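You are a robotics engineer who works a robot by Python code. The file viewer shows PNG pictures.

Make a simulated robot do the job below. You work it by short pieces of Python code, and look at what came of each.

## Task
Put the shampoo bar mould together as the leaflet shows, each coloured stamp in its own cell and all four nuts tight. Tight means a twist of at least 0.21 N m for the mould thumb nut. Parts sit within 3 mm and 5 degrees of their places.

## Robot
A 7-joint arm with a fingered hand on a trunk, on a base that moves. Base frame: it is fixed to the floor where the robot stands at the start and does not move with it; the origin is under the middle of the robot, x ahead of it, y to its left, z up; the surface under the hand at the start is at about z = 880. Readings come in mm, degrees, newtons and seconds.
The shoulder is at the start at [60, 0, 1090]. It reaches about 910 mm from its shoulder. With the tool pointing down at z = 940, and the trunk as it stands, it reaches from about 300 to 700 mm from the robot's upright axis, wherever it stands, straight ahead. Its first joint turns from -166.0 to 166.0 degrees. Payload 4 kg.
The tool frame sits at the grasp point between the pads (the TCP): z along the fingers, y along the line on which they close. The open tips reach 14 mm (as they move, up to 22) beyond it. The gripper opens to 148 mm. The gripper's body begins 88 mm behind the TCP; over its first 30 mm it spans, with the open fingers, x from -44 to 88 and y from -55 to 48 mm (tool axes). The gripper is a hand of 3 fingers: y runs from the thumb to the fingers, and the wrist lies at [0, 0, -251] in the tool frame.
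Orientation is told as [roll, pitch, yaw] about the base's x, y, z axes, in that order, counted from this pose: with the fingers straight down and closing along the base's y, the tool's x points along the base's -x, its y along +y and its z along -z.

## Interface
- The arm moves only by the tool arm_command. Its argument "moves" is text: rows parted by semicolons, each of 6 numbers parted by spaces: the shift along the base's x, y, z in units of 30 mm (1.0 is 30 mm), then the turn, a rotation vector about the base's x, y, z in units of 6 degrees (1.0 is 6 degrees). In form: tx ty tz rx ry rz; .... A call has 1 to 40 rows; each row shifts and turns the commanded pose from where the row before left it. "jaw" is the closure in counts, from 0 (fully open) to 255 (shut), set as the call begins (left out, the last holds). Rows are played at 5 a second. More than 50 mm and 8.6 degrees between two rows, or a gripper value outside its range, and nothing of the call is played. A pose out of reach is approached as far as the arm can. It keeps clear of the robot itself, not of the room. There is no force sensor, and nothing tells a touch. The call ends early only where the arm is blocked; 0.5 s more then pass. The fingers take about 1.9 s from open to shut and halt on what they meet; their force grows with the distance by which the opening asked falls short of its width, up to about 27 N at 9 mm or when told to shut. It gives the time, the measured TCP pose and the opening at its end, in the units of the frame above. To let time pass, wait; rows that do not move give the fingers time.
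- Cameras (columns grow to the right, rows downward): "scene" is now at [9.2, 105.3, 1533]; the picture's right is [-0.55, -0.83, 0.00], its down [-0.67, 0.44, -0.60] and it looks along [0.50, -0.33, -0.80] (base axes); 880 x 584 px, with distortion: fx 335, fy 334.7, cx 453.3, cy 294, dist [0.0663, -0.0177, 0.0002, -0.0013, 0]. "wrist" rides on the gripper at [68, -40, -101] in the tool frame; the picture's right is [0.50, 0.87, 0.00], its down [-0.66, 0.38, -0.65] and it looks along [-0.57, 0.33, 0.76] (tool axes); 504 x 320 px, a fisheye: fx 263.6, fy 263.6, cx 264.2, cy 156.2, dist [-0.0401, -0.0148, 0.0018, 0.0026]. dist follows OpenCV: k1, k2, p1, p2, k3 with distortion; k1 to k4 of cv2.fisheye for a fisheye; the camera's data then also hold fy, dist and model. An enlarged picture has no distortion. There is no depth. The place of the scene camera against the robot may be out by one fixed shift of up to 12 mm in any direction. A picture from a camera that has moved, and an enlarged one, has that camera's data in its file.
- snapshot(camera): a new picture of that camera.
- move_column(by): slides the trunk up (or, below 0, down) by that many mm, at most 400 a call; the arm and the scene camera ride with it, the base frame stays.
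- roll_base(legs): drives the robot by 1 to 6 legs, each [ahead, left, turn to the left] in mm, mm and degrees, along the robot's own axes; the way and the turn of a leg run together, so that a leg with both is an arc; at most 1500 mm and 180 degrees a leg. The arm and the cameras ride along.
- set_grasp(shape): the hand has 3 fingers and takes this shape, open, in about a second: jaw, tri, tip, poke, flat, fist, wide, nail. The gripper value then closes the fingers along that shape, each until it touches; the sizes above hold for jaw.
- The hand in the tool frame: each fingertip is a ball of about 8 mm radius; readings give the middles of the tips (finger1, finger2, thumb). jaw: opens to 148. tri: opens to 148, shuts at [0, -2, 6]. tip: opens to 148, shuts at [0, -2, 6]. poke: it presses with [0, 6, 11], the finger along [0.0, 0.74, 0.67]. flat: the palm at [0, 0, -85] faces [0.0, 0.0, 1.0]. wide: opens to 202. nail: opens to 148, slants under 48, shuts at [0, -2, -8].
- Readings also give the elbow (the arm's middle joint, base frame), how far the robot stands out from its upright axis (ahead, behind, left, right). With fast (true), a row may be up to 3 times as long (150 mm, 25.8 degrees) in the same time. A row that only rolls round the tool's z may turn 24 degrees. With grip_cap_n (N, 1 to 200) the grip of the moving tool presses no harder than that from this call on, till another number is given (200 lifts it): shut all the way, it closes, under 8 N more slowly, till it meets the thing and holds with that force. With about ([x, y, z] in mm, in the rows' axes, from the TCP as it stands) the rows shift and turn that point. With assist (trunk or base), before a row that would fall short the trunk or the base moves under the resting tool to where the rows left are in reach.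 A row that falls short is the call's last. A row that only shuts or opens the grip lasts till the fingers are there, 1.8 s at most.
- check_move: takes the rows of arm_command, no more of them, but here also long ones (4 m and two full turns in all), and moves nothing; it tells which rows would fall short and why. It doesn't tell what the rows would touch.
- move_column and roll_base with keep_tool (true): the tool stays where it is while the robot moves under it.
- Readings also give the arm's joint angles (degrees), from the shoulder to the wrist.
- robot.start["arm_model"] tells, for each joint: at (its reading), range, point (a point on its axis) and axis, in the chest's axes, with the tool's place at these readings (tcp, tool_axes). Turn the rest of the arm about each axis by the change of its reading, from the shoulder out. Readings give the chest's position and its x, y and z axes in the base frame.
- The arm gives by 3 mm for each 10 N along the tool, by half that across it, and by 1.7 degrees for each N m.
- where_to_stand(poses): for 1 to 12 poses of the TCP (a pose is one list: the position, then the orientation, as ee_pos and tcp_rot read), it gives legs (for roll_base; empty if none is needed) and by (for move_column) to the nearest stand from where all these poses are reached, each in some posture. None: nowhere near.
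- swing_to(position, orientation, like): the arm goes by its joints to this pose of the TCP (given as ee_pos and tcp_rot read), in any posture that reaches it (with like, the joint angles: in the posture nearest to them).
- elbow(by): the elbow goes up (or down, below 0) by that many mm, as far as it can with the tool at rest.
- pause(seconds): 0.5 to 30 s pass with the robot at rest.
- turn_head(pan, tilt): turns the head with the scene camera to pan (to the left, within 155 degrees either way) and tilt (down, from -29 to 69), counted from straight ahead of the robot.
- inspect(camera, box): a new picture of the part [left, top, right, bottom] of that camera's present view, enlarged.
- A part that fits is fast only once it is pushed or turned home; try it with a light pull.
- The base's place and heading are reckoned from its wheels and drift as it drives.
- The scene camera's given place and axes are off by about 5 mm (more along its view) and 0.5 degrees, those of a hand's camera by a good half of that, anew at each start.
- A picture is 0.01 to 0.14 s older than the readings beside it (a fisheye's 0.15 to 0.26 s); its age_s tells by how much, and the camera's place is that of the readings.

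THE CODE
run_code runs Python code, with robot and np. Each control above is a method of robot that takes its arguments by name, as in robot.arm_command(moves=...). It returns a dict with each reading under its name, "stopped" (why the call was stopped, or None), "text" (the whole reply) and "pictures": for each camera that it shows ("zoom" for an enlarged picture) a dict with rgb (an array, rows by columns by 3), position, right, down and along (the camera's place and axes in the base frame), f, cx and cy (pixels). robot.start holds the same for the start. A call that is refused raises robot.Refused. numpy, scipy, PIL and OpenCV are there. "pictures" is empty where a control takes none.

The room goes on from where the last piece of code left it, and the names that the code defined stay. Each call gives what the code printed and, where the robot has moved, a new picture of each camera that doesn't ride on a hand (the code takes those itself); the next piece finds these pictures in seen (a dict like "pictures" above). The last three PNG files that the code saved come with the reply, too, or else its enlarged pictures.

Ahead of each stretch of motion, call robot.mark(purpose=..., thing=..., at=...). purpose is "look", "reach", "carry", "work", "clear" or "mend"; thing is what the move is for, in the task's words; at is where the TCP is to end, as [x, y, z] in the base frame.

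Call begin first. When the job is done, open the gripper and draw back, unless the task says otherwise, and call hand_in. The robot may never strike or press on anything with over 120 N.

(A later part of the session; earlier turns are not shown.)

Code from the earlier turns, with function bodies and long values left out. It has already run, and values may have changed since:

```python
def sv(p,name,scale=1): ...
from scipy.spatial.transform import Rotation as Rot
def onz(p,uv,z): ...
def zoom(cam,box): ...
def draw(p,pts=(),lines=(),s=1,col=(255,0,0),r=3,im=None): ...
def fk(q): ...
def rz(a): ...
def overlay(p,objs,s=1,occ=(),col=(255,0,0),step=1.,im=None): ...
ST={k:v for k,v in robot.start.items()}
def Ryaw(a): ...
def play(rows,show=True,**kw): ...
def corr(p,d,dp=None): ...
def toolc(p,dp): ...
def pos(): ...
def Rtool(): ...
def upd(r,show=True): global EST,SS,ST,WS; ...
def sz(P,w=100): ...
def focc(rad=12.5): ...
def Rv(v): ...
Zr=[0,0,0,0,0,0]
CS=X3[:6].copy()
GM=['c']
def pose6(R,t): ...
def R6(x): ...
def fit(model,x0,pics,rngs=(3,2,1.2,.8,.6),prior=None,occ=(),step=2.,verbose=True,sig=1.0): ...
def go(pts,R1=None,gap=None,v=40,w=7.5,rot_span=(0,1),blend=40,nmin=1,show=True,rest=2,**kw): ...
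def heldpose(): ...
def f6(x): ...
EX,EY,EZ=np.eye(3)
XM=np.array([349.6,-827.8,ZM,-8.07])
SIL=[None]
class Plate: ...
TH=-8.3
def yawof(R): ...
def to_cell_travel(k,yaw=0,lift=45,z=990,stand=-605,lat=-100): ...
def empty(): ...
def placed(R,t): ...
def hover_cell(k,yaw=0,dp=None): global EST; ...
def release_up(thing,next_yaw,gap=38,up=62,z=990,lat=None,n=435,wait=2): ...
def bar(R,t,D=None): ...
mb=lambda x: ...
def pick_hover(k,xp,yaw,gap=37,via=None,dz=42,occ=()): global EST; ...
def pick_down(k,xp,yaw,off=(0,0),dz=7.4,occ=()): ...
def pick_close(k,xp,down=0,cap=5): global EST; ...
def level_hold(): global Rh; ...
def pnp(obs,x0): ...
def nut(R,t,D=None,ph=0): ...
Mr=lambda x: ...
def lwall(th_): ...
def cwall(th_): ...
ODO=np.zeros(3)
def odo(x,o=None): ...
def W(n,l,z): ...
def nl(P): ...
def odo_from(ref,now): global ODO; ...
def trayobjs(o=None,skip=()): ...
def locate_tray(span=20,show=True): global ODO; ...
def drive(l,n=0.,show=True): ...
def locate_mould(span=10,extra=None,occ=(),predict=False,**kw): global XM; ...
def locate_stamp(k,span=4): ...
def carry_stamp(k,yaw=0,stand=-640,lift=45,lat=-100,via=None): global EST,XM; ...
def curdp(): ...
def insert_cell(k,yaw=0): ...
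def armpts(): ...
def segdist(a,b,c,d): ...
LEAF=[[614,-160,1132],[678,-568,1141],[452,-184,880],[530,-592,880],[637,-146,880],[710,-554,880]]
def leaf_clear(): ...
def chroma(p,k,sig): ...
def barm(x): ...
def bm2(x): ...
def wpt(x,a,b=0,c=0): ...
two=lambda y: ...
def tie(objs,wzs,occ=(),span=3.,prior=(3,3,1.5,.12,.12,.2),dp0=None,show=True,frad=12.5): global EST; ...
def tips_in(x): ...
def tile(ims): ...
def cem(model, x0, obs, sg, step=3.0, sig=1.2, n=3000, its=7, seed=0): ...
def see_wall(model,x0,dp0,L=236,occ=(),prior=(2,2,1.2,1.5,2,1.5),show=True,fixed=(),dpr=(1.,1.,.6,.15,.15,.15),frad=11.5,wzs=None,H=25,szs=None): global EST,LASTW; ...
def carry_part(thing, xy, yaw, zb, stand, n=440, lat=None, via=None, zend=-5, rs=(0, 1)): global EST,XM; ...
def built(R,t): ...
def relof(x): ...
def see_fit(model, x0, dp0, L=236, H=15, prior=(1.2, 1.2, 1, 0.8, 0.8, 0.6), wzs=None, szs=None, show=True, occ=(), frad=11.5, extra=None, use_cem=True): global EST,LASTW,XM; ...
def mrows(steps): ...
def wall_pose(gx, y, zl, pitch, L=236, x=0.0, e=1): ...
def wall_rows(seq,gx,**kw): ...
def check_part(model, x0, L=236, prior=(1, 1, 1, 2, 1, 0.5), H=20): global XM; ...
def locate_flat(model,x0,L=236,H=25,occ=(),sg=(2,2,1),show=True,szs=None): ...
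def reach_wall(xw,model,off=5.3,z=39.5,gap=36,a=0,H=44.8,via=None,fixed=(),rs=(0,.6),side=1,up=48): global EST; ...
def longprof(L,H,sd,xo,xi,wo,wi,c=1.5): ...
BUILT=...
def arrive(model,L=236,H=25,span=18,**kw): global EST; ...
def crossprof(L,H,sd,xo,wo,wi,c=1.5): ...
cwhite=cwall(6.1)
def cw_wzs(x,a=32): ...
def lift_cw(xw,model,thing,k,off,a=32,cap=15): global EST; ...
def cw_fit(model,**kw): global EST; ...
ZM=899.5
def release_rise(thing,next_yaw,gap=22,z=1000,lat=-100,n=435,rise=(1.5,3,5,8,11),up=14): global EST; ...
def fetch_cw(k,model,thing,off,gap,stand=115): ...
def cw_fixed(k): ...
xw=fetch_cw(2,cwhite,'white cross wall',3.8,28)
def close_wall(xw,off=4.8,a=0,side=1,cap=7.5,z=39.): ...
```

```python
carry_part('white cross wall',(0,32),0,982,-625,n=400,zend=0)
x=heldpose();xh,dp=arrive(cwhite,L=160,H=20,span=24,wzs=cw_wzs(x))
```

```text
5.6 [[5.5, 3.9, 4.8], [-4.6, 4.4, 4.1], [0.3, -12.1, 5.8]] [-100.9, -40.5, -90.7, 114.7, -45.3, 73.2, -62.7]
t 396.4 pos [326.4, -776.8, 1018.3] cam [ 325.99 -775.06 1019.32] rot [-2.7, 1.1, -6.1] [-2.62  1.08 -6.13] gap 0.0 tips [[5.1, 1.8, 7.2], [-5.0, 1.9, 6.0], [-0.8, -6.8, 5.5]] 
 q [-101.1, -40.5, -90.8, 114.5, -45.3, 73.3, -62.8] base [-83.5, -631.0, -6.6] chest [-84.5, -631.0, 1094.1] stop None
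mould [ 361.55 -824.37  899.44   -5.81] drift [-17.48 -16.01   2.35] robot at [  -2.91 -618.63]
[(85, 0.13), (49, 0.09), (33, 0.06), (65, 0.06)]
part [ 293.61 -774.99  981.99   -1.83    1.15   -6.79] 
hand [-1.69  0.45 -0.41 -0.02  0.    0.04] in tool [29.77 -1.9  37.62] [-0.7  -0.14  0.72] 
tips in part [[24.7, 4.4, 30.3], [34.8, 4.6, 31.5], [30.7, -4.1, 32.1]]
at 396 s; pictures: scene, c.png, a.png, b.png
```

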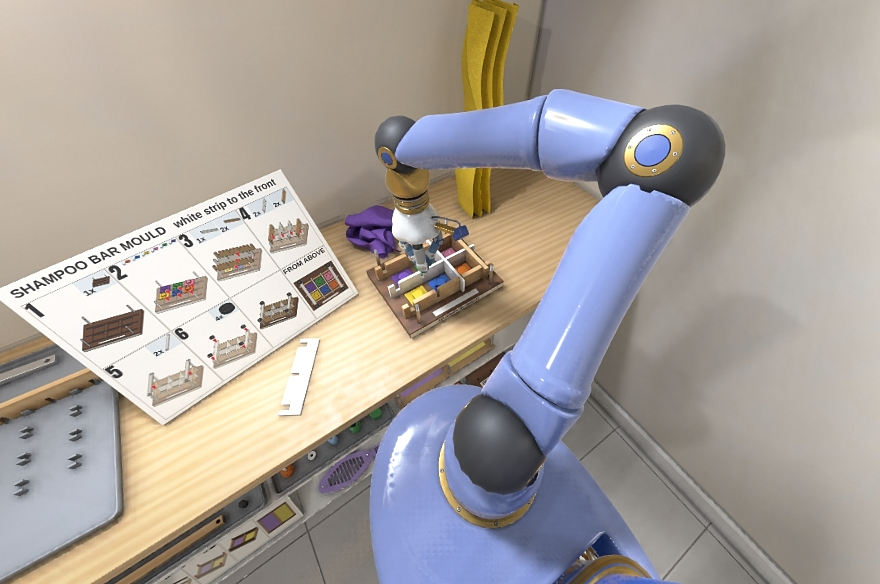

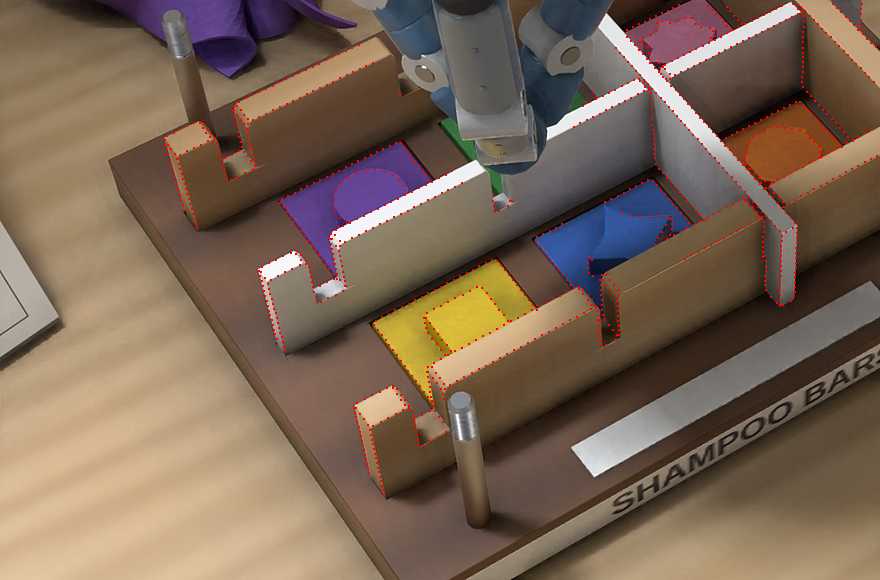

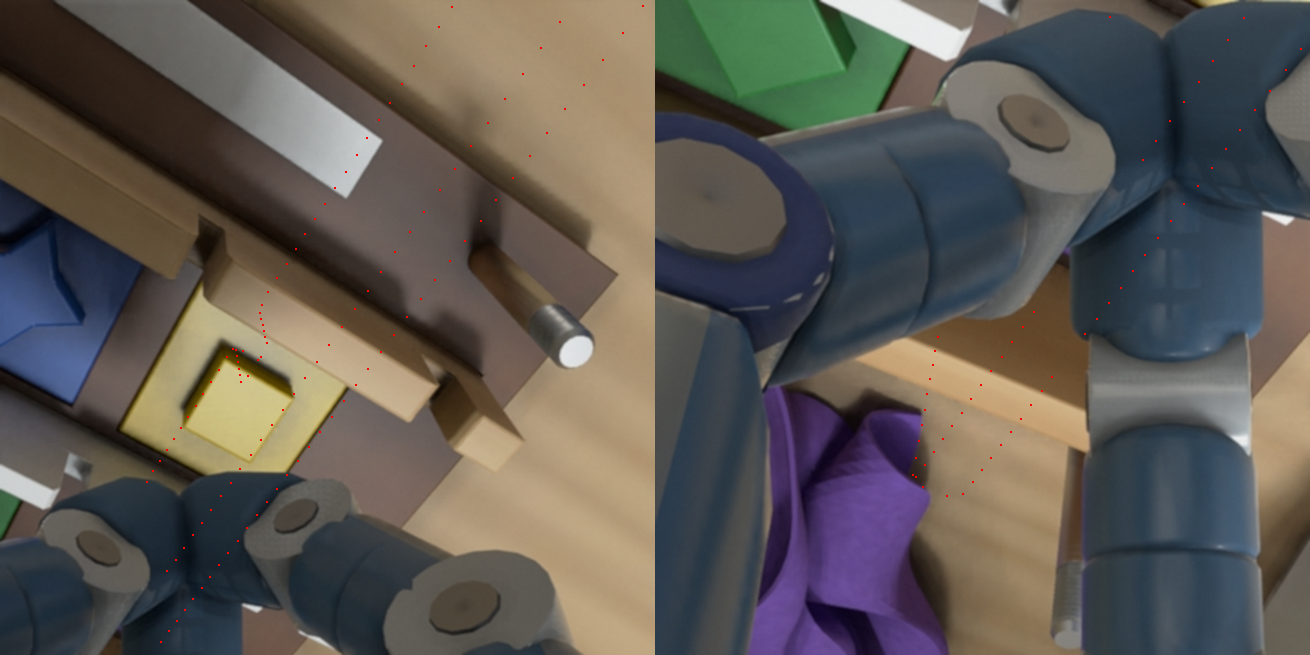

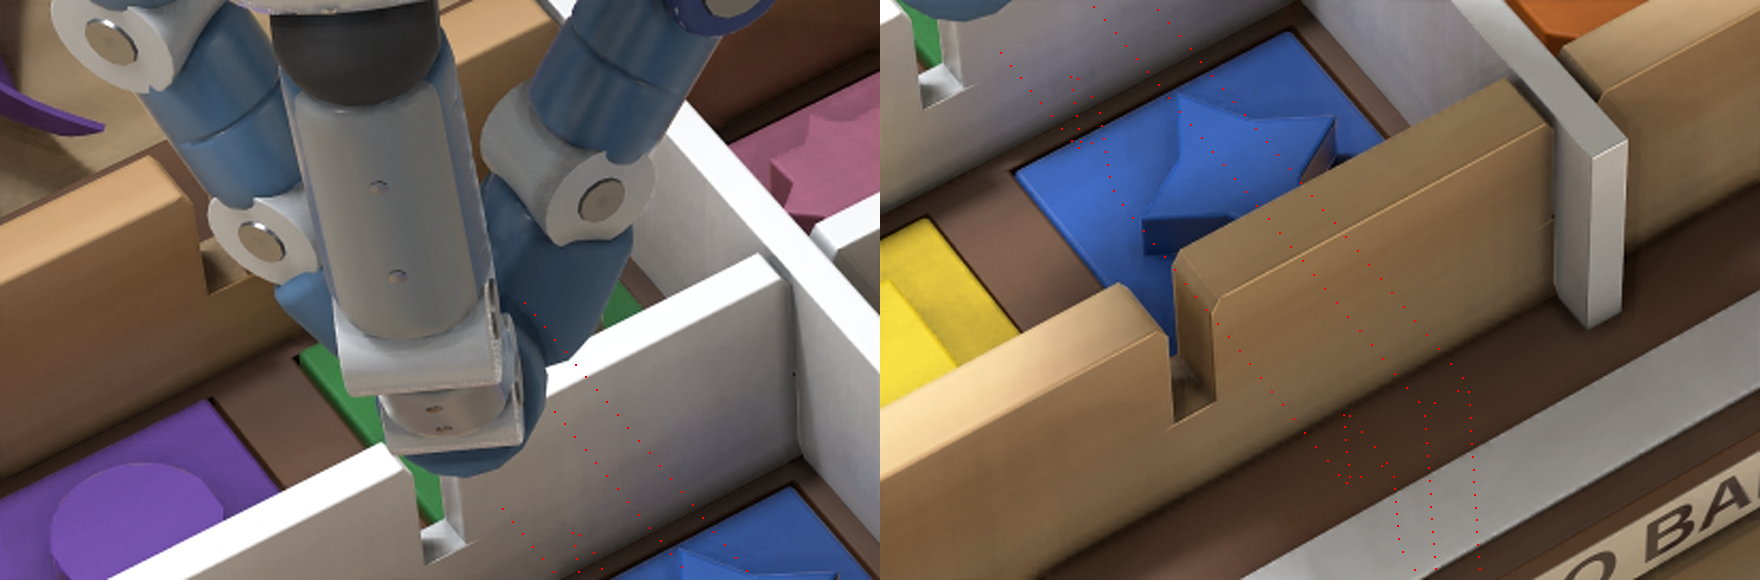

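```python
Lf=[W(*p) for p in LEAF];print(LEAF)
pS=corr(SS,CS);draw(pS,Lf,s=2,r=6).crop((0,280,1100,1000)).save('a.png')
pz=corr(zoom('scene',[235,330,365,420]),CS);sv(pz,'b.png')
```

```text
[[614, -160, 1132], [678, -568, 1141], [452, -184, 880], [530, -592, 880], [637, -146, 880], [710, -554, 880]]
at 396 s; pictures: a.png, b.png
```

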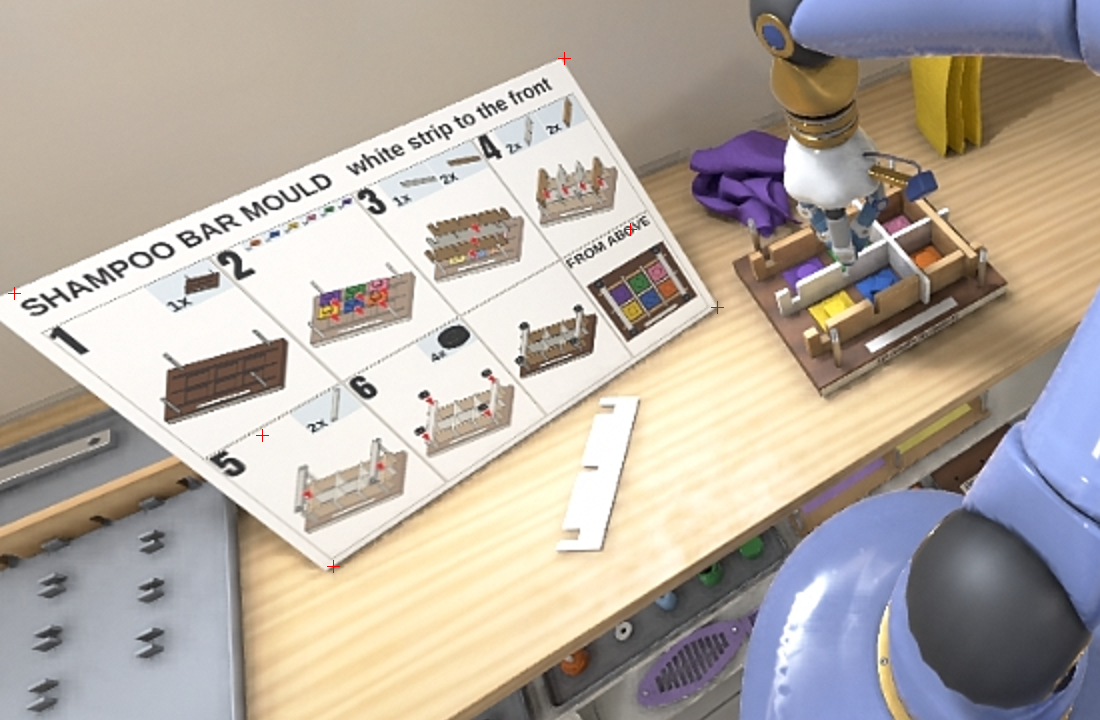

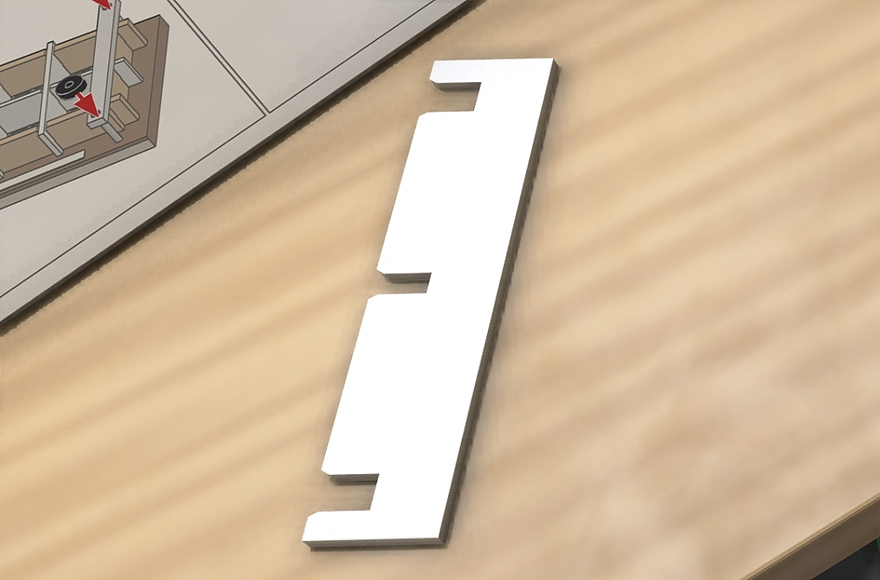

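```python
ZTB=879.5
RX90=Rv([90,0,0])
def flatpose(y,z=None):
    R=rz(y[2])@RX90;return pose6(R,np.array([y[0],y[1],(ZTB if z is None else z)+3.05])-R@[0,0,20])
A,B,C=onz(pz,[(554,58),(440,539),(303,541)],ZTB+6.1);print(nl(A),nl(B),nl(C),np.linalg.norm(A-B),np.linalg.norm(B-C))
ph=np.degrees(np.arctan2(*(A-B)[1::-1]));c=(A+C)/2
GM[0]='h';SIL[0]=None
yf=fit(lambda y:cwhite(flatpose(y[:3],y[3])),[c[0],c[1],ph,ZTB],[pz],(2,1.2,.7,.5),[5,5,3,1],(),1.5)
overlay(pz,cwhite(flatpose(yf[:3],yf[3])),1,step=2).save('b.png');print(nl([*yf[:2],0]),yf[2]-TH-ODO[2])
pe=corr(zoom('scene',[240,380,440,500]),CS)
draw(pe,lines=[[W(266,l,ZTB) for l in range(-200,-800,-20)]]).save('a.png')
```

```text
[ 460.74 -471.75  885.6 ] [ 326.1  -385.36  885.6 ] [ 348.13 -351.84  885.6 ] 159.97714893800241 40.10900227030458
[(368, 0.06)]
fit [ 343.21 -467.47  -38.79  877.98] sd [0.16 0.04 0.03 0.27]
[ 405.54 -411.64    0.  ] -32.84384279761542
at 396 s; pictures: b.png, a.png
```

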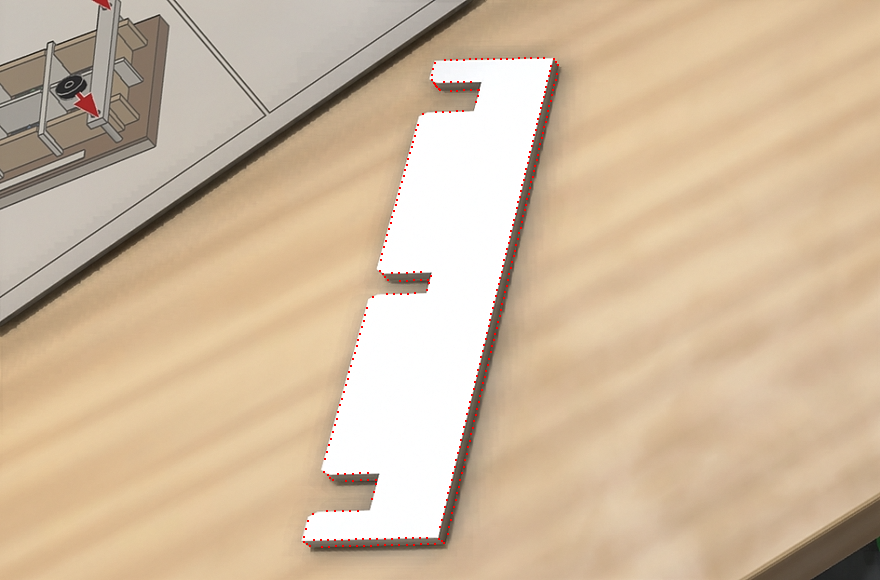

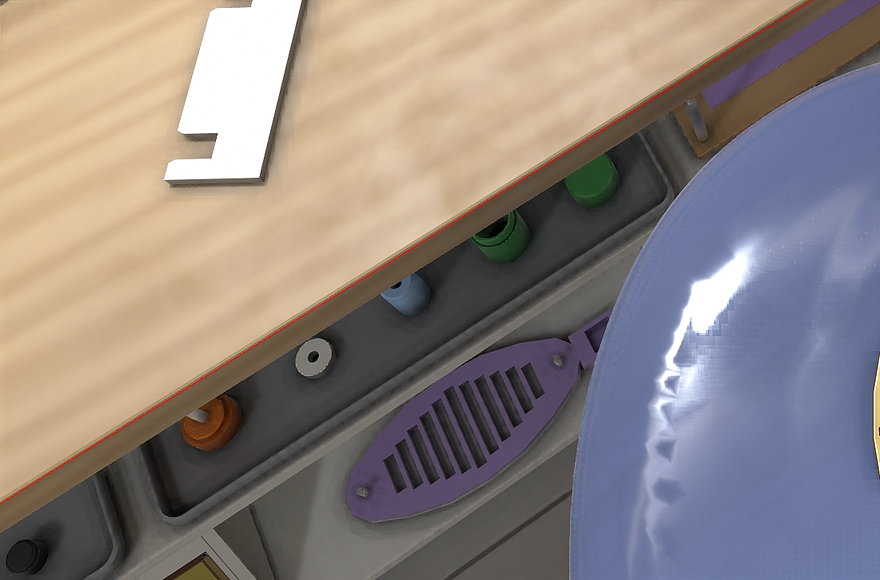

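```python
AM=robot.start['arm_model'];RG=np.array(AM['range'])
def ik(q,R,t,its=60):
    q=np.array(q,float)
    for _ in range(its):
        R1,t1,P=fk(q)[0],fk(q)[1],None
        e=np.r_[t-t1,200*Rot.from_matrix(R@R1.T).as_rotvec()]
        if np.linalg.norm(e)<.05: break
        J=np.zeros((6,7))
        for i in range(7):
            d=np.zeros(7);d[i]=.01;a=fk(q+d);J[:,i]=np.r_[a[1]-t1,200*Rot.from_matrix(a[0]@R1.T).as_rotvec()]/.01
        q=np.clip(q+np.clip(J.T@np.linalg.solve(J@J.T+.05*np.eye(6),e),-5,5),RG[:,0],RG[:,1])
    return q,np.linalg.norm(e)
print([np.shape(a) for a in fk(ST['joint angles'])])
```

```text
[(3,), (3, 3), (7, 3)]
at 396 s; pictures: none, as the robot has not moved
```

```python
def ik(q,R,t,its=40):
    q=np.array(q,float)
    for _ in range(its):
        t1,R1,P=fk(q);e=np.r_[t-t1,200*Rot.from_matrix(R@R1.T).as_rotvec()]
        if np.linalg.norm(e)<.1: break
        J=np.zeros((6,7))
        for i in range(7):
            d=np.zeros(7);d[i]=.01;a=fk(q+d);J[:,i]=np.r_[a[0]-t1,200*Rot.from_matrix(a[1]@R1.T).as_rotvec()]/.01
        q=np.clip(q+np.clip(J.T@np.linalg.solve(J@J.T+.05*np.eye(6),e),-5,5),RG[:,0],RG[:,1])
    return q,np.linalg.norm(e)
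def trace(stand,poses,q=None,zc=1092):
    q=np.array(ST['joint angles']) if q is None else q;c=np.array([stand[0],stand[1],zc]);t0,Ra,_=fk(q)
    for name,R,t in poses:
        t=np.array(t,float)-c;rv=Rot.from_matrix(R@Ra.T).as_rotvec();worst=0
        for g in np.linspace(0,1,9)[1:]:
            q,e=ik(q,Rot.from_rotvec(rv*g).as_matrix()@Ra,t0+(t-t0)*g);worst=max(worst,e)
        P=fk(q)[2]+c;print('%-8s'%name,q.round(0),'err %.1f'%worst,'elbow',P[3].round(0),'wrist',P[5].round(0));t0,Ra=t,R
    return q
def Rlev(a): # tool level, pointing along a, thumb below
    z=rz(a)@EX;y=np.array([0,0,1.]);return np.c_[np.cross(y,z),y,z]
print(Rlev(32)@Ryaw(-58).T)
for stand,l0 in (((-150,-450),-560),((-200,-480),-520),((-250,-560),-480),((-100,-380),-560)):
    print(stand,l0)
    trace(stand,[('grip',Ryaw(-33),[405,-412,881]),('edge',Ryaw(-58),[283,l0,881]),('up',Ryaw(-58),[283,l0,920]),('pre',Rlev(32),[215,l0-10,890]),('pinch',Rlev(32),[245,l0+15,886]),('lift',Rlev(32),[245,l0+15,930]),('upright',Ryaw(-30),[330,l0-60,1020]),('over',Ryaw(0),[436,-737,1020]),('in',Ryaw(0),[436,-737,938])])
```

```text
[[ 0.28 -0.45 -0.85]
 [-0.45  0.72 -0.53]
 [ 0.85  0.53  0.  ]]
(-150, -450) -560
grip     [-147.  -54. -123.   95.  -52.   60.  -16.] err 0.1 elbow [ 165. -581. 1272.] wrist [ 405. -412. 1132.]
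edge     [-118.  -40. -123.  121.  -48.   46.   -7.] err 0.0 elbow [  45. -640. 1338.] wrist [ 283. -560. 1132.]
up       [-114.  -36. -118.  119.  -42.   51.  -11.] err 0.1 elbow [  24. -631. 1355.] wrist [ 283. -560. 1171.]
pre      [ -59.  -84. -136.  132.   38.   39. -163.] err 16.4 elbow [-243. -752. 1101.] wrist [   1. -705.  892.]
pinch    [ -65.  -84. -136.  133.   49.   35. -172.] err 11.2 elbow [-207. -767. 1101.] wrist [  29. -685.  893.]
lift     [ -63.  -81. -131.  138.   52.   34. -171.] err 8.2 elbow [-217. -762. 1121.] wrist [  32. -678.  930.]
upright  [-132.  -23. -147.   98.  -14.   62.  -70.] err 0.1 elbow [  34. -556. 1389.] wrist [ 330. -620. 1271.]
over     [-137.  -51. -146.   52.  -26.   83. -107.] err 0.1 elbow [ 129. -628. 1279.] wrist [ 436. -737. 1271.]
in       [-136.  -55. -147.   61.  -28.   72. -104.] err 0.1 elbow [ 133. -641. 1260.] wrist [ 436. -737. 1189.]
(-200, -480) -520
grip     [-155.  -61. -123.   81.  -53.   67.  -18.] err 0.1 elbow [ 148. -581. 1239.] wrist [ 405. -412. 1132.]
edge     [-131.  -45. -124.  113.  -49.   51.    3.] err 0.0 elbow [  49. -648. 1318.] wrist [ 283. -520. 1132.]
up       [-128.  -41. -119.  111.  -44.   55.   -1.] err 0.1 elbow [  31. -644. 1335.] wrist [ 283. -520. 1171.]
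pre      [ -86.  -77. -147.  138. -100.  -50.  -20.] err 0.1 elbow [-141. -815. 1139.] wrist [   3. -663.  890.]
pinch    [ -90.  -81. -143.  137.  -92.  -47.  -27.] err 0.1 elbow [-115. -817. 1114.] wrist [  32. -638.  886.]
lift     [ -88.  -75. -138.  142.  -88.  -46.  -25.] err 0.0 elbow [-125. -812. 1155.] wrist [  32. -638.  930.]
upright  [-150.  -23. -147.   90. -164.  -70.  114.] err 213.3 elbow [  11. -543. 1389.] wrist [ 326. -520. 1313.]
over     [-148.  -51. -147.   35. -164.  -97.   65.] err 291.2 elbow [ 110. -611. 1279.] wrist [ 414. -699. 1355.]
in       [-147.  -52. -147.   49. -164.  -84.   66.] err 308.1 elbow [ 109. -616. 1277.] wrist [ 428. -681. 1284.]
(-250, -560) -480
grip     [-164.  -76. -108.   58.  -68.   82.  -16.] err 36.2 elbow [ 137. -618. 1161.] wrist [ 411. -446. 1132.]
edge     [-143.  -65. -107.  100.  -67.   71.   23.] err 0.1 elbow [  79. -716. 1226.] wrist [ 283. -480. 1132.]
up       [-142.  -62. -104.   99.  -63.   74.   22.] err 0.0 elbow [  70. -715. 1244.] wrist [ 283. -480. 1171.]
pre      [ -63.  -84. -124.  147. -164.   14.   38.] err 228.7 elbow [-315. -874. 1107.] wrist [ -54. -740.  967.]
pinch    [ -71.  -84. -120.  147. -164.   24.   47.] err 248.8 elbow [-268. -889. 1109.] wrist [ -22. -720.  979.]
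lift     [ -76.  -84. -114.  147. -164.   29.   57.] err 247.0 elbow [-237. -895. 1113.] wrist [   4. -705. 1004.]
upright  [-164.  -30. -147.   78. -164.  -76.  127.] err 218.0 elbow [   4. -595. 1367.] wrist [ 316. -510. 1327.]
over     [-159.  -62. -147.   14. -164. -105.   71.] err 291.1 elbow [ 108. -654. 1224.] wrist [ 396. -742. 1346.]
in       [-157.  -58. -147.   35. -164.  -90.   73.] err 305.8 elbow [  95. -660. 1244.] wrist [ 415. -705. 1284.]
(-100, -380) -560
grip     [-132.  -50. -120.  108.  -53.   56.  -20.] err 0.0 elbow [ 164. -558. 1295.] wrist [ 405. -412. 1132.]
edge     [-102.  -39. -121.  125.  -49.   45.  -18.] err 0.0 elbow [  38. -593. 1343.] wrist [ 283. -560. 1132.]
up       [ -97.  -35. -114.  123.  -43.   50.  -22.] err 0.1 elbow [  19. -579. 1360.] wrist [ 283. -560. 1171.]
pre      [ -49.  -84. -133.  122.   21.   51. -144.] err 0.9 elbow [-239. -653. 1103.] wrist [   2. -703.  890.]
pinch    [ -55.  -84. -135.  125.   29.   46. -152.] err 0.1 elbow [-211. -672. 1102.] wrist [  32. -678.  886.]
lift     [ -53.  -78. -130.  130.   32.   45. -149.] err 0.1 elbow [-219. -664. 1137.] wrist [  32. -678.  930.]
upright  [-115.  -23. -140.  101.  -17.   62.  -79.] err 0.1 elbow [  48. -512. 1391.] wrist [ 330. -620. 1271.]
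over     [-126.  -52. -140.   54.  -31.   83. -113.] err 0.0 elbow [ 143. -595. 1279.] wrist [ 436. -737. 1271.]
in       [-124.  -56. -142.   62.  -33.   72. -110.] err 0.0 elbow [ 145. -609. 1259.] wrist [ 436. -737. 1189.]
at 396 s; pictures: none, as the robot has not moved
```

```python
for stand,l0 in (((-100,-420),-500),((-60,-400),-520),((-130,-440),-500),((-100,-380),-470),((-20,-400),-540)):
    print(stand,l0);T=np.array([243,l0+3,886.2]);u=rz(57)@EX
    trace(stand,[('grip',Ryaw(-33),[405,-412,881]),('edge',Ryaw(-33),[283,l0,881]),('up',Ryaw(-33),[283,l0,920]),('pre',Rlev(57),T-35*u),('pinch',Rlev(57),T),('lift',Rlev(57),T+[0,0,40]),('upright',Ryaw(-20),[340,l0-60,1020]),('over',Ryaw(0),[436,-737,1020]),('in',Ryaw(0),[436,-737,938])])
```

```text
(-100, -420) -500
grip     [-138.  -49. -122.  108.  -52.   55.  -16.] err 0.0 elbow [ 178. -574. 1300.] wrist [ 405. -412. 1132.]
edge     [-111.  -37. -116.  132.  -52.   43.  -23.] err 0.0 elbow [  69. -607. 1352.] wrist [ 283. -500. 1132.]
up       [-105.  -33. -107.  131.  -45.   48.  -29.] err 0.1 elbow [  43. -598. 1368.] wrist [ 283. -500. 1171.]
pre      [ -65.  -84. -133.  119.   12.   59. -138.] err 0.2 elbow [-156. -738. 1103.] wrist [  87. -737.  886.]
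pinch    [ -69.  -84. -134.  122.   16.   54. -142.] err 0.1 elbow [-134. -745. 1102.] wrist [ 106. -707.  886.]
lift     [ -67.  -79. -130.  126.   19.   54. -140.] err 0.1 elbow [-143. -740. 1133.] wrist [ 107. -707.  926.]
upright  [-116.  -19. -128.  109.  -17.   60.  -75.] err 0.0 elbow [  45. -525. 1403.] wrist [ 340. -560. 1271.]
over     [-123.  -48. -134.   64.  -33.   80. -106.] err 0.1 elbow [ 130. -630. 1297.] wrist [ 436. -737. 1271.]
in       [-123.  -53. -136.   71.  -36.   70. -103.] err 0.0 elbow [ 136. -645. 1274.] wrist [ 436. -737. 1189.]
(-60, -400) -520
grip     [-131.  -45. -120.  117.  -52.   51.  -15.] err 0.0 elbow [ 188. -566. 1319.] wrist [ 405. -412. 1132.]
edge     [ -99.  -35. -113.  137.  -53.   41.  -31.] err 0.0 elbow [  65. -595. 1361.] wrist [ 283. -520. 1132.]
up       [ -91.  -31. -103.  136.  -44.   46.  -37.] err 0.1 elbow [  38. -581. 1376.] wrist [ 283. -520. 1171.]
pre      [ -59.  -84. -132.  114.    6.   69. -134.] err 0.1 elbow [-150. -704. 1103.] wrist [  87. -757.  886.]
pinch    [ -62.  -84. -133.  118.    9.   62. -137.] err 0.1 elbow [-136. -710. 1103.] wrist [ 106. -727.  886.]
lift     [ -60.  -79. -129.  122.   11.   63. -134.] err 0.1 elbow [-144. -704. 1133.] wrist [ 107. -727.  926.]
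upright  [ -99.  -18. -118.  113.  -19.   59.  -80.] err 0.0 elbow [  51. -516. 1406.] wrist [ 340. -580. 1271.]
over     [-113.  -47. -127.   71.  -37.   79. -106.] err 0.1 elbow [ 131. -628. 1305.] wrist [ 436. -737. 1271.]
in       [-113.  -52. -130.   78.  -41.   69. -103.] err 0.0 elbow [ 137. -646. 1280.] wrist [ 436. -737. 1189.]
(-130, -440) -500
grip     [-144.  -52. -123.  101.  -51.   58.  -16.] err 0.1 elbow [ 171. -579. 1284.] wrist [ 405. -412. 1132.]
edge     [-119.  -39. -117.  127.  -52.   46.  -21.] err 0.0 elbow [  67. -624. 1341.] wrist [ 283. -500. 1132.]
up       [-113.  -36. -110.  126.  -46.   50.  -25.] err 0.1 elbow [  44. -617. 1357.] wrist [ 283. -500. 1171.]
pre      [ -71.  -84. -133.  120.   17.   55. -141.] err 0.4 elbow [-154. -768. 1103.] wrist [  87. -737.  887.]
pinch    [ -76.  -84. -134.  123.   23.   50. -146.] err 0.1 elbow [-128. -773. 1102.] wrist [ 106. -707.  886.]
lift     [ -74.  -79. -130.  127.   25.   50. -144.] err 0.1 elbow [-137. -769. 1133.] wrist [ 107. -707.  926.]
upright  [-129.  -21. -137.  104.  -16.   61.  -72.] err 0.0 elbow [  41. -538. 1397.] wrist [ 340. -560. 1271.]
over     [-131.  -50. -141.   58.  -29.   81. -106.] err 0.0 elbow [ 129. -631. 1289.] wrist [ 436. -737. 1271.]
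in       [-131.  -54. -143.   66.  -31.   70. -104.] err 0.0 elbow [ 134. -644. 1269.] wrist [ 436. -737. 1189.]
(-100, -380) -470
grip     [-132.  -50. -120.  108.  -53.   56.  -20.] err 0.0 elbow [ 164. -558. 1295.] wrist [ 405. -412. 1132.]
edge     [-109.  -38. -114.  132.  -54.   45.  -24.] err 0.0 elbow [  64. -578. 1346.] wrist [ 283. -470. 1132.]
up       [-103.  -35. -106.  130.  -47.   49.  -29.] err 0.1 elbow [  39. -569. 1362.] wrist [ 283. -470. 1171.]
pre      [ -65.  -84. -132.  117.   12.   61. -137.] err 0.2 elbow [-156. -698. 1103.] wrist [  87. -707.  886.]
pinch    [ -69.  -84. -133.  121.   15.   55. -141.] err 0.1 elbow [-135. -705. 1103.] wrist [ 106. -677.  886.]
lift     [ -67.  -79. -129.  125.   18.   55. -139.] err 0.1 elbow [-144. -700. 1133.] wrist [ 107. -677.  926.]
upright  [-115.  -20. -128.  108.  -18.   60.  -75.] err 0.1 elbow [  44. -490. 1401.] wrist [ 340. -530. 1271.]
over     [-124.  -53. -135.   54.  -35.   84. -111.] err 0.1 elbow [ 140. -601. 1274.] wrist [ 436. -737. 1271.]
in       [-123.  -57. -137.   62.  -37.   73. -108.] err 0.0 elbow [ 141. -617. 1254.] wrist [ 436. -737. 1189.]
(-20, -400) -540
grip     [-127.  -40. -118.  125.  -52.   46.  -13.] err 0.1 elbow [ 205. -563. 1339.] wrist [ 405. -412. 1132.]
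edge     [ -89.  -31. -111.  142.  -52.   38.  -37.] err 0.0 elbow [  69. -588. 1373.] wrist [ 283. -540. 1132.]
up       [-78. -29. -98. 141. -43.  44. -44.] err 0.0 elbow [  40. -569. 1385.] wrist [ 283. -540. 1171.]
pre      [ -54.  -84. -132.  112.    2.   75. -133.] err 0.1 elbow [-138. -688. 1103.] wrist [  87. -777.  886.]
pinch    [ -55.  -84. -132.  117.    3.   69. -134.] err 0.1 elbow [-130. -693. 1103.] wrist [ 106. -747.  886.]
lift     [ -53.  -79. -129.  121.    6.   69. -132.] err 0.1 elbow [-137. -686. 1133.] wrist [ 107. -747.  926.]
upright  [ -83.  -17. -108.  118.  -19.   58.  -86.] err 0.0 elbow [  61. -510. 1412.] wrist [ 340. -600. 1271.]
over     [-104.  -44. -120.   81.  -38.   76. -105.] err 0.0 elbow [ 131. -633. 1320.] wrist [ 436. -737. 1271.]
in       [-105.  -50. -125.   87.  -43.   66. -101.] err 0.0 elbow [ 140. -653. 1294.] wrist [ 436. -737. 1189.]
at 396 s; pictures: none, as the robot has not moved
```

```python
YF=np.r_[nl([*yf[:2],0])[:2],yf[2]-TH-ODO[2]]
robot.mark(purpose='mend',thing='white cross wall',at=list(map(float,[yf[0],yf[1],ZTB+1])))
drive(-410,-80)
upd(robot.set_grasp(shape='nail'))
XM[2]=ZM;locate_mould(span=12,predict=True,occ=[Plate()],pockets=[],grooves=[],extra=built)
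def see_plate(y0,span=(6,6,2),w=120,show=True):
    c=np.array([y0[0],y0[1],ZTB+4]);e=rz(y0[2])@EX;ps=[sz(c+e*a,70) for a in (45,-45)];GM[0]='h';SIL[0]=None;O_=focc(13)
    M=lambda y:cwhite(flatpose(y));y=cem(M,y0,[((lambda y,q=q:q),O_) for q in ps],span,n=1500);y=fit(M,y,ps,(1,.7,.5),[3,3,1],O_,1.5)
    if show: tile([overlay(q,M(y),1,O_,step=3) for q in ps]).save('b.png')
    print('plate nl',nl([*y[:2],0])[:2],y[2]-TH-ODO[2]);return y
yf=see_plate(np.r_[W(YF[0],YF[1],0)[:2],YF[2]+TH+ODO[2]])
```

```text
t 398.5 pos [272.9, -562.2, 1018.8] cam [ 270.28 -563.03 1018.67] rot [-2.7, 1.1, -6.1] [-2.67  1.19 -6.14] gap 0.0 tips [[5.1, 1.8, 7.2], [-5.0, 1.9, 6.0], [-0.8, -6.8, 5.5]] 
 q [-101.1, -40.5, -90.8, 114.5, -45.3, 73.3, -62.8] base [-140.1, -415.3, -6.4] chest [-138.7, -416.3, 1093.9] stop None
t 399.4 pos [272.8, -562.3, 1018.9] cam [ 270.2  -563.11 1018.78] rot [-2.7, 1.1, -6.1] [-2.66  1.19 -6.14] gap 139.5 tips [[64.0, 37.1, 9.1], [-63.3, 36.5, 9.4], [-0.1, -77.6, 8.4]] 
 q [-101.1, -40.5, -90.8, 114.5, -45.3, 73.3, -62.8] base [-140.0, -415.6, -6.4] chest [-138.9, -416.4, 1093.9] stop None
mould [ 360.31 -822.89  899.34   -5.74] drift [-19.69 -14.99   2.42] robot at [ -77.45 -411.52]
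[(279, 0.11), (272, 0.11)]
fit [ 340.47 -465.82  -38.74] sd [0.04 0.04 0.03]
plate nl [ 404.46 -411.56] -32.85873307985498
at 400 s; pictures: scene, c.png, b.png
```

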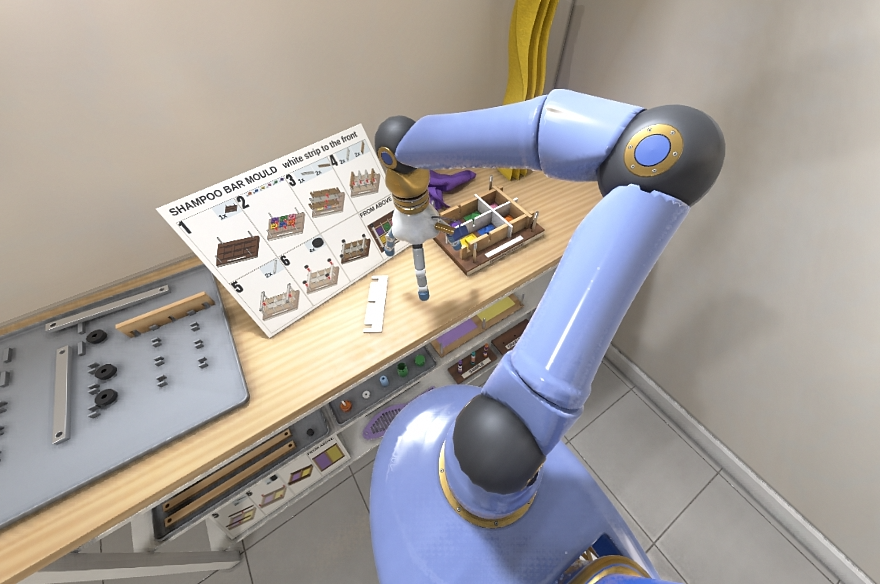

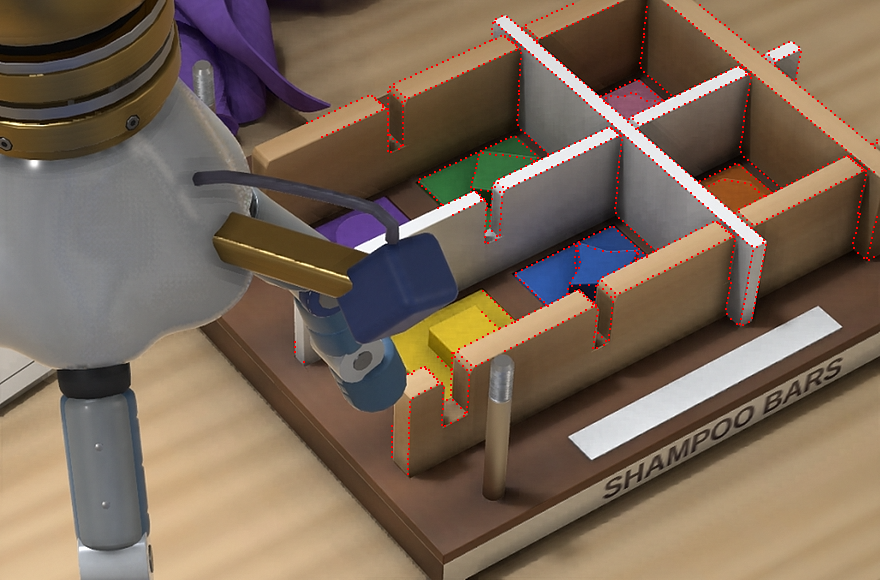

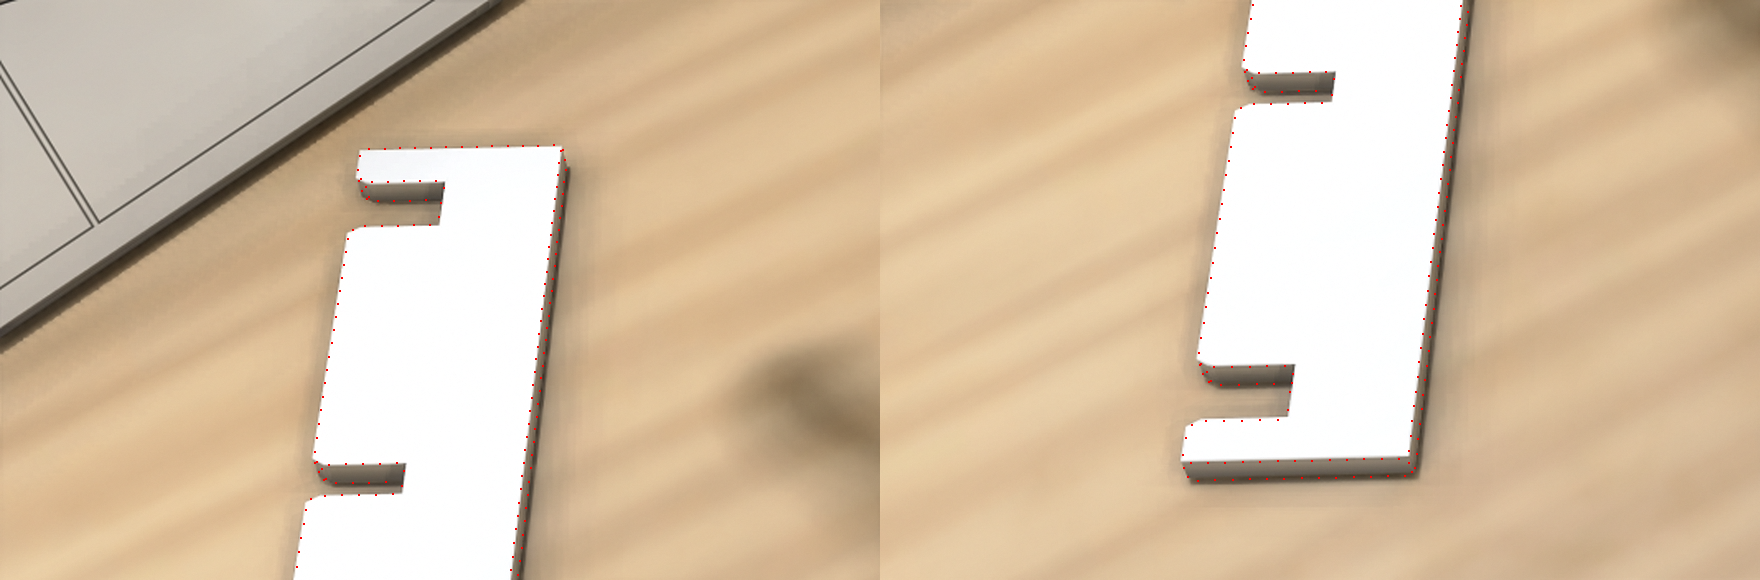

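```python
def ppt(y,a,b,h): return np.array([y[0],y[1],ZTB])+rz(y[2])@[a,b,h]   # a along, b toward the slotted edge
EST=toolc(WS,np.array([-1.4,.6,-.2,0,0,0]));t=ppt(yf,0,9.5,30)
go([t+[0,0,50],t],Ryaw(yf[2]),gap=72,v=28,rot_span=(0,.7),blend=35,grip_cap_n=5)
dp=tie(cwhite(flatpose(yf)),[(ppt(yf,-30,0,4),170),(ppt(yf,45,0,4),140)],dp0=[-1.4,.6,-.2,0,0,0],prior=(3,3,3,.12,.12,.2))
def tips_plate(y): return ((pos()+np.array(ST['fingertips'])@Rtool().T-[y[0],y[1],ZTB])@rz(y[2])).round(1).tolist()
print('tool',(pos()-[yf[0],yf[1],ZTB])@rz(yf[2]),tips_plate(yf));leaf_clear()
```

```text
t 402.4 pos [349.0, -460.5, 908.9] cam [ 348.54 -458.97  908.69] rot [0.1, -0.3, -38.6] [  0.05  -0.13 -38.59] gap 72.0 tips [[37.5, 22.3, 6.1], [-38.6, 21.0, 5.3], [-0.2, -44.3, 6.0]] 
 q [-134.6, -45.9, -116.2, 110.8, -50.3, 57.0, -15.5] base [-140.0, -415.6, -6.4] chest [-138.8, -416.4, 1093.9] stop None
[(273, 0.1), (232, 0.11)]
hand [-1.25  0.46  1.05 -0.13 -0.06 -0.16] sd [0.06 0.06 0.09]
tool [ 0.74  9.97 30.24] [[-36.7, 32.3, 24.0], [39.4, 31.0, 25.1], [1.0, -34.3, 24.3]]
axis distance to leaflet: forearm 238 hand 225 camera 288
at 402 s; pictures: scene, a.png
```

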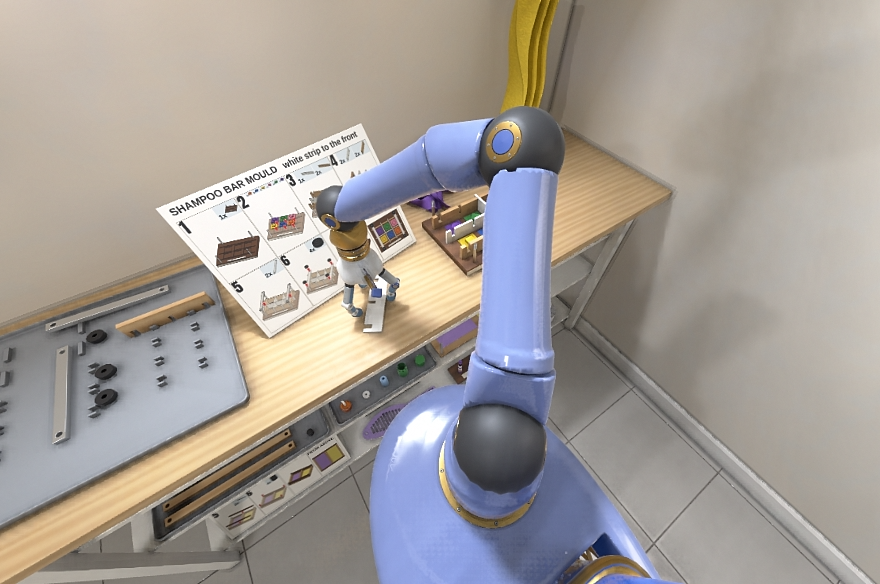

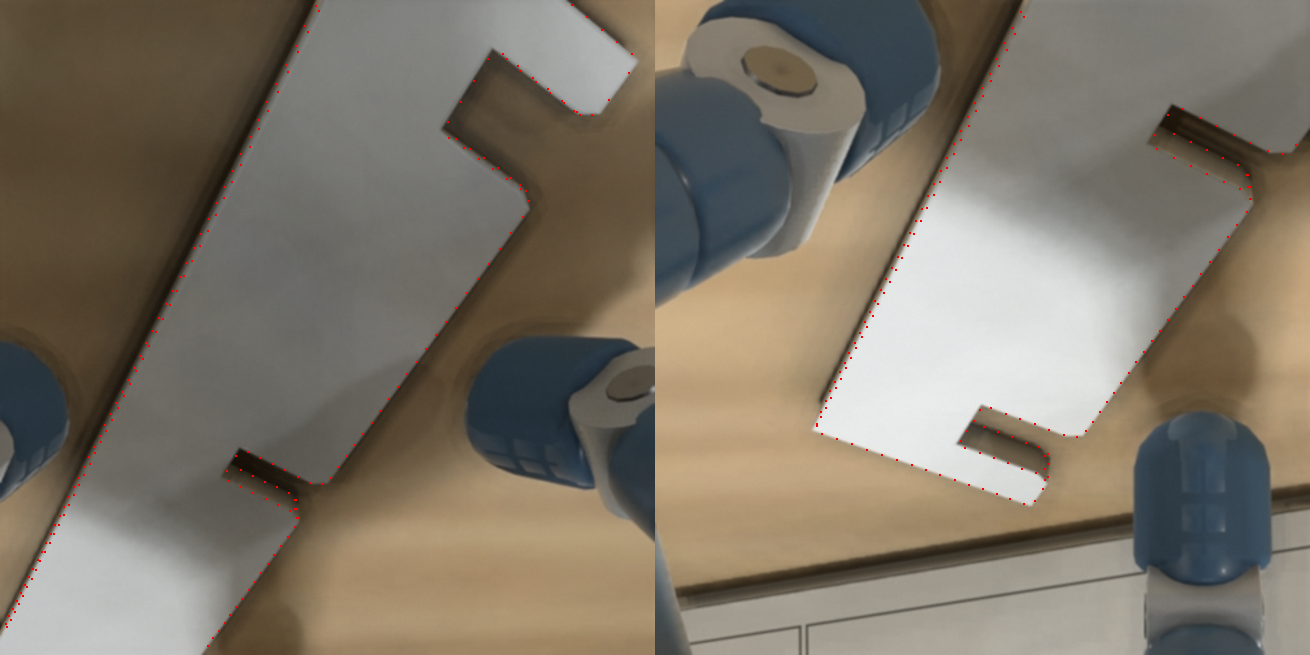

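```python
t=ppt(yf,0,9.3,19)
go([t],Ryaw(yf[2]),gap=59,v=5,rest=3)
dp=tie(cwhite(flatpose(yf)),[(ppt(yf,-30,0,4),170),(ppt(yf,45,0,4),140)],dp0=dp,prior=(3,3,3,.12,.12,.2))
print('tool',(pos()-[yf[0],yf[1],ZTB])@rz(yf[2]),tips_plate(yf));sv(sz(ppt(yf,0,0,10),70),'b.png')
```

```text
t 403.8 pos [348.1, -459.8, 898.1] cam [ 348.11 -458.7   898.35] rot [0.1, -0.3, -38.6] [  0.08  -0.25 -38.7 ] gap 58.7 tips [[31.3, 17.7, -2.0], [-31.9, 19.3, -2.8], [0.3, -37.0, -1.1]] 
 q [-135.2, -46.7, -117.4, 111.4, -51.6, 55.7, -14.6] base [-140.0, -415.6, -6.4] chest [-138.8, -416.4, 1093.9] stop None
[(227, 0.12), (172, 0.09)]
hand [-1.93  0.47  0.9  -0.19 -0.05 -0.28] sd [0.04 0.04 0.09]
tool [-0.3   9.49 19.75] [[-31.5, 27.3, 21.5], [31.7, 28.7, 22.8], [-0.8, -27.5, 20.9]]
at 404 s; pictures: scene, a.png, b.png
```

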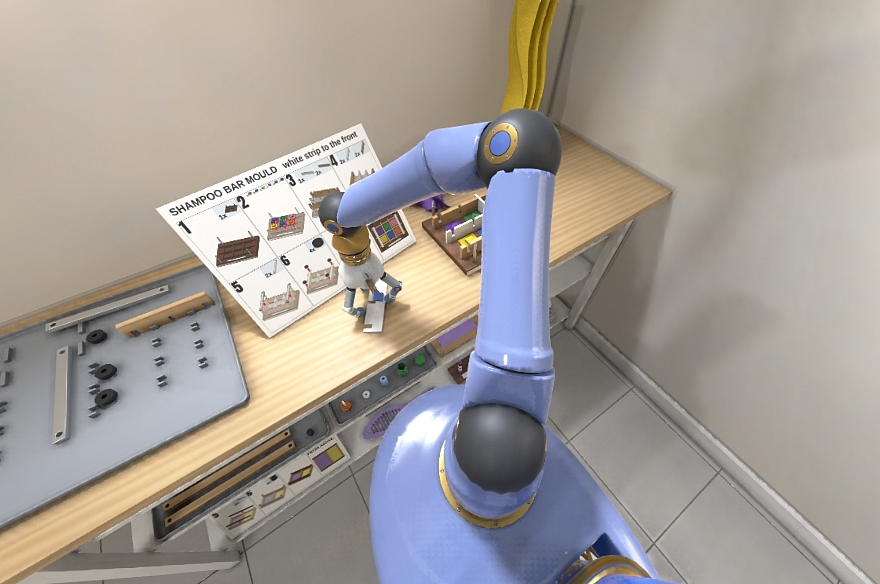

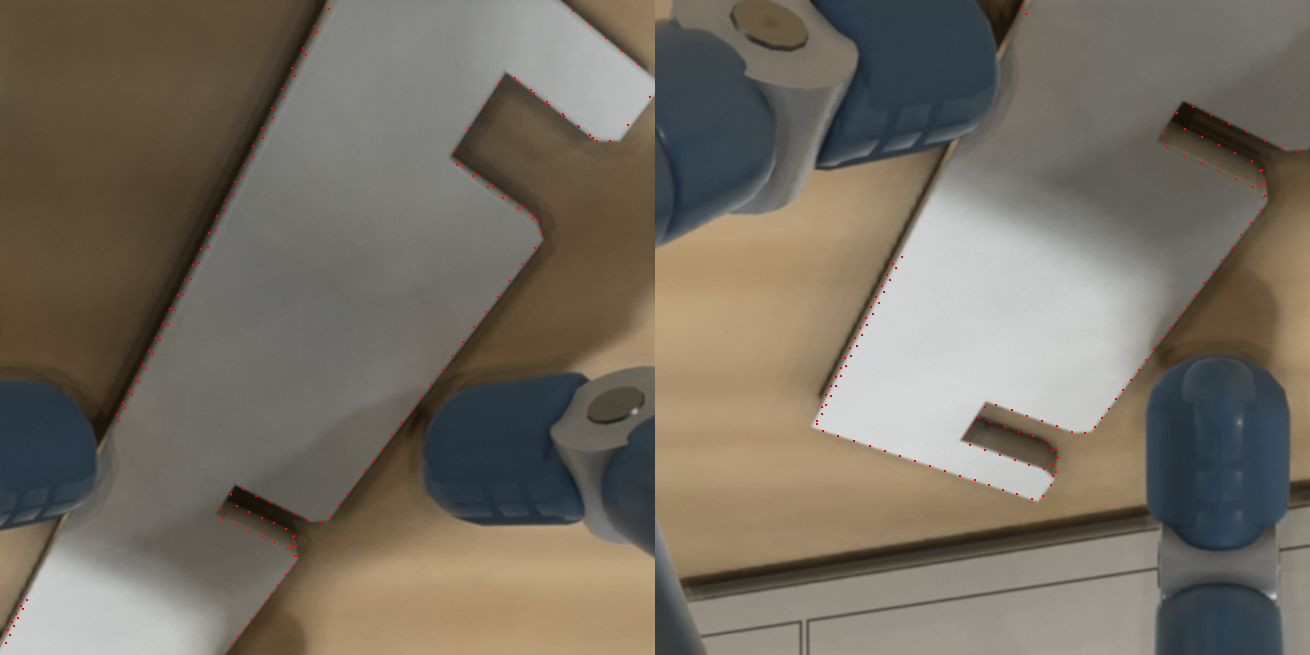

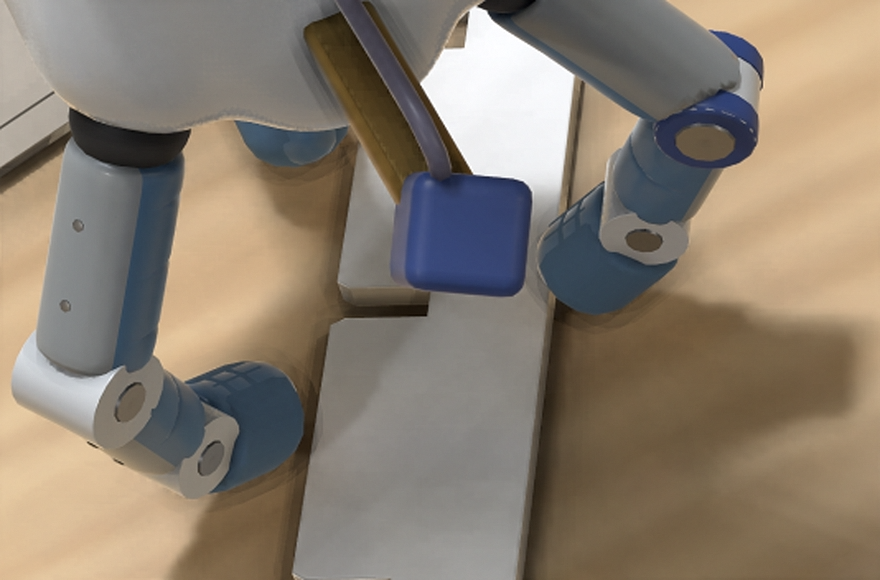

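```python
play([[0,0,-4,0,0,0],[0,0,-4.5,0,0,0],[0,0,-2.5,0,0,0],Zr],show=True)
d=W(294,-503,0)-W(*nl([*yf[:2],0])[:2],0)
robot.mark(purpose='mend',thing='white cross wall',at=list(map(float,pos()+d)))
go([pos()+d],None,v=13)
yf=see_plate(yf+[d[0],d[1],0],span=(4,4,3))
dp=tie(cwhite(flatpose(yf)),[(ppt(yf,-30,0,4),170),(ppt(yf,45,0,4),140)],dp0=dp,prior=(3,3,3,.12,.12,.2))
print('tool',(pos()-[yf[0],yf[1],ZTB])@rz(yf[2]),tips_plate(yf))
```

```text
t 404.7 pos [349.2, -459.0, 886.4] cam [ 348.45 -457.93  887.65] rot [0.0, 0.2, -38.6] [  0.02   0.39 -38.74] gap 58.3 tips [[31.9, 19.5, -2.4], [-31.9, 19.3, -2.8], [0.1, -37.5, -2.2]] 
 q [-136.0, -48.1, -118.5, 111.1, -52.5, 55.2, -14.1] base [-140.0, -415.6, -6.4] chest [-139.0, -416.4, 1093.9] stop None
t 408.2 pos [230.6, -537.7, 888.1] cam [ 228.15 -538.05  888.1 ] rot [0.1, 0.3, -38.5] [  0.03   0.35 -38.58] gap 59.1 tips [[31.9, 19.5, -2.4], [-32.8, 18.5, -1.2], [-0.1, -36.7, -1.1]] 
 q [-109.0, -37.8, -112.4, 132.2, -52.4, 45.3, -23.9] base [-140.0, -415.6, -6.4] chest [-138.9, -416.4, 1094.0] stop None
[(58, 0.1), (208, 0.14)]
fit [ 231.59 -550.15  -37.87] sd [0.06 0.05 0.07]
plate nl [ 304.79 -506.6 ] -31.987807425353335
[(246, 0.07), (221, 0.06)]
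hand [-0.38  1.61  1.52 -0.26 -0.07  0.3 ] sd [0.04 0.03 0.1 ]
tool [-11.43   8.49  10.13] [[-43.2, 28.2, 12.6], [21.5, 26.8, 11.2], [-11.6, -28.2, 11.3]]
at 408 s; pictures: scene, b.png, a.png
```

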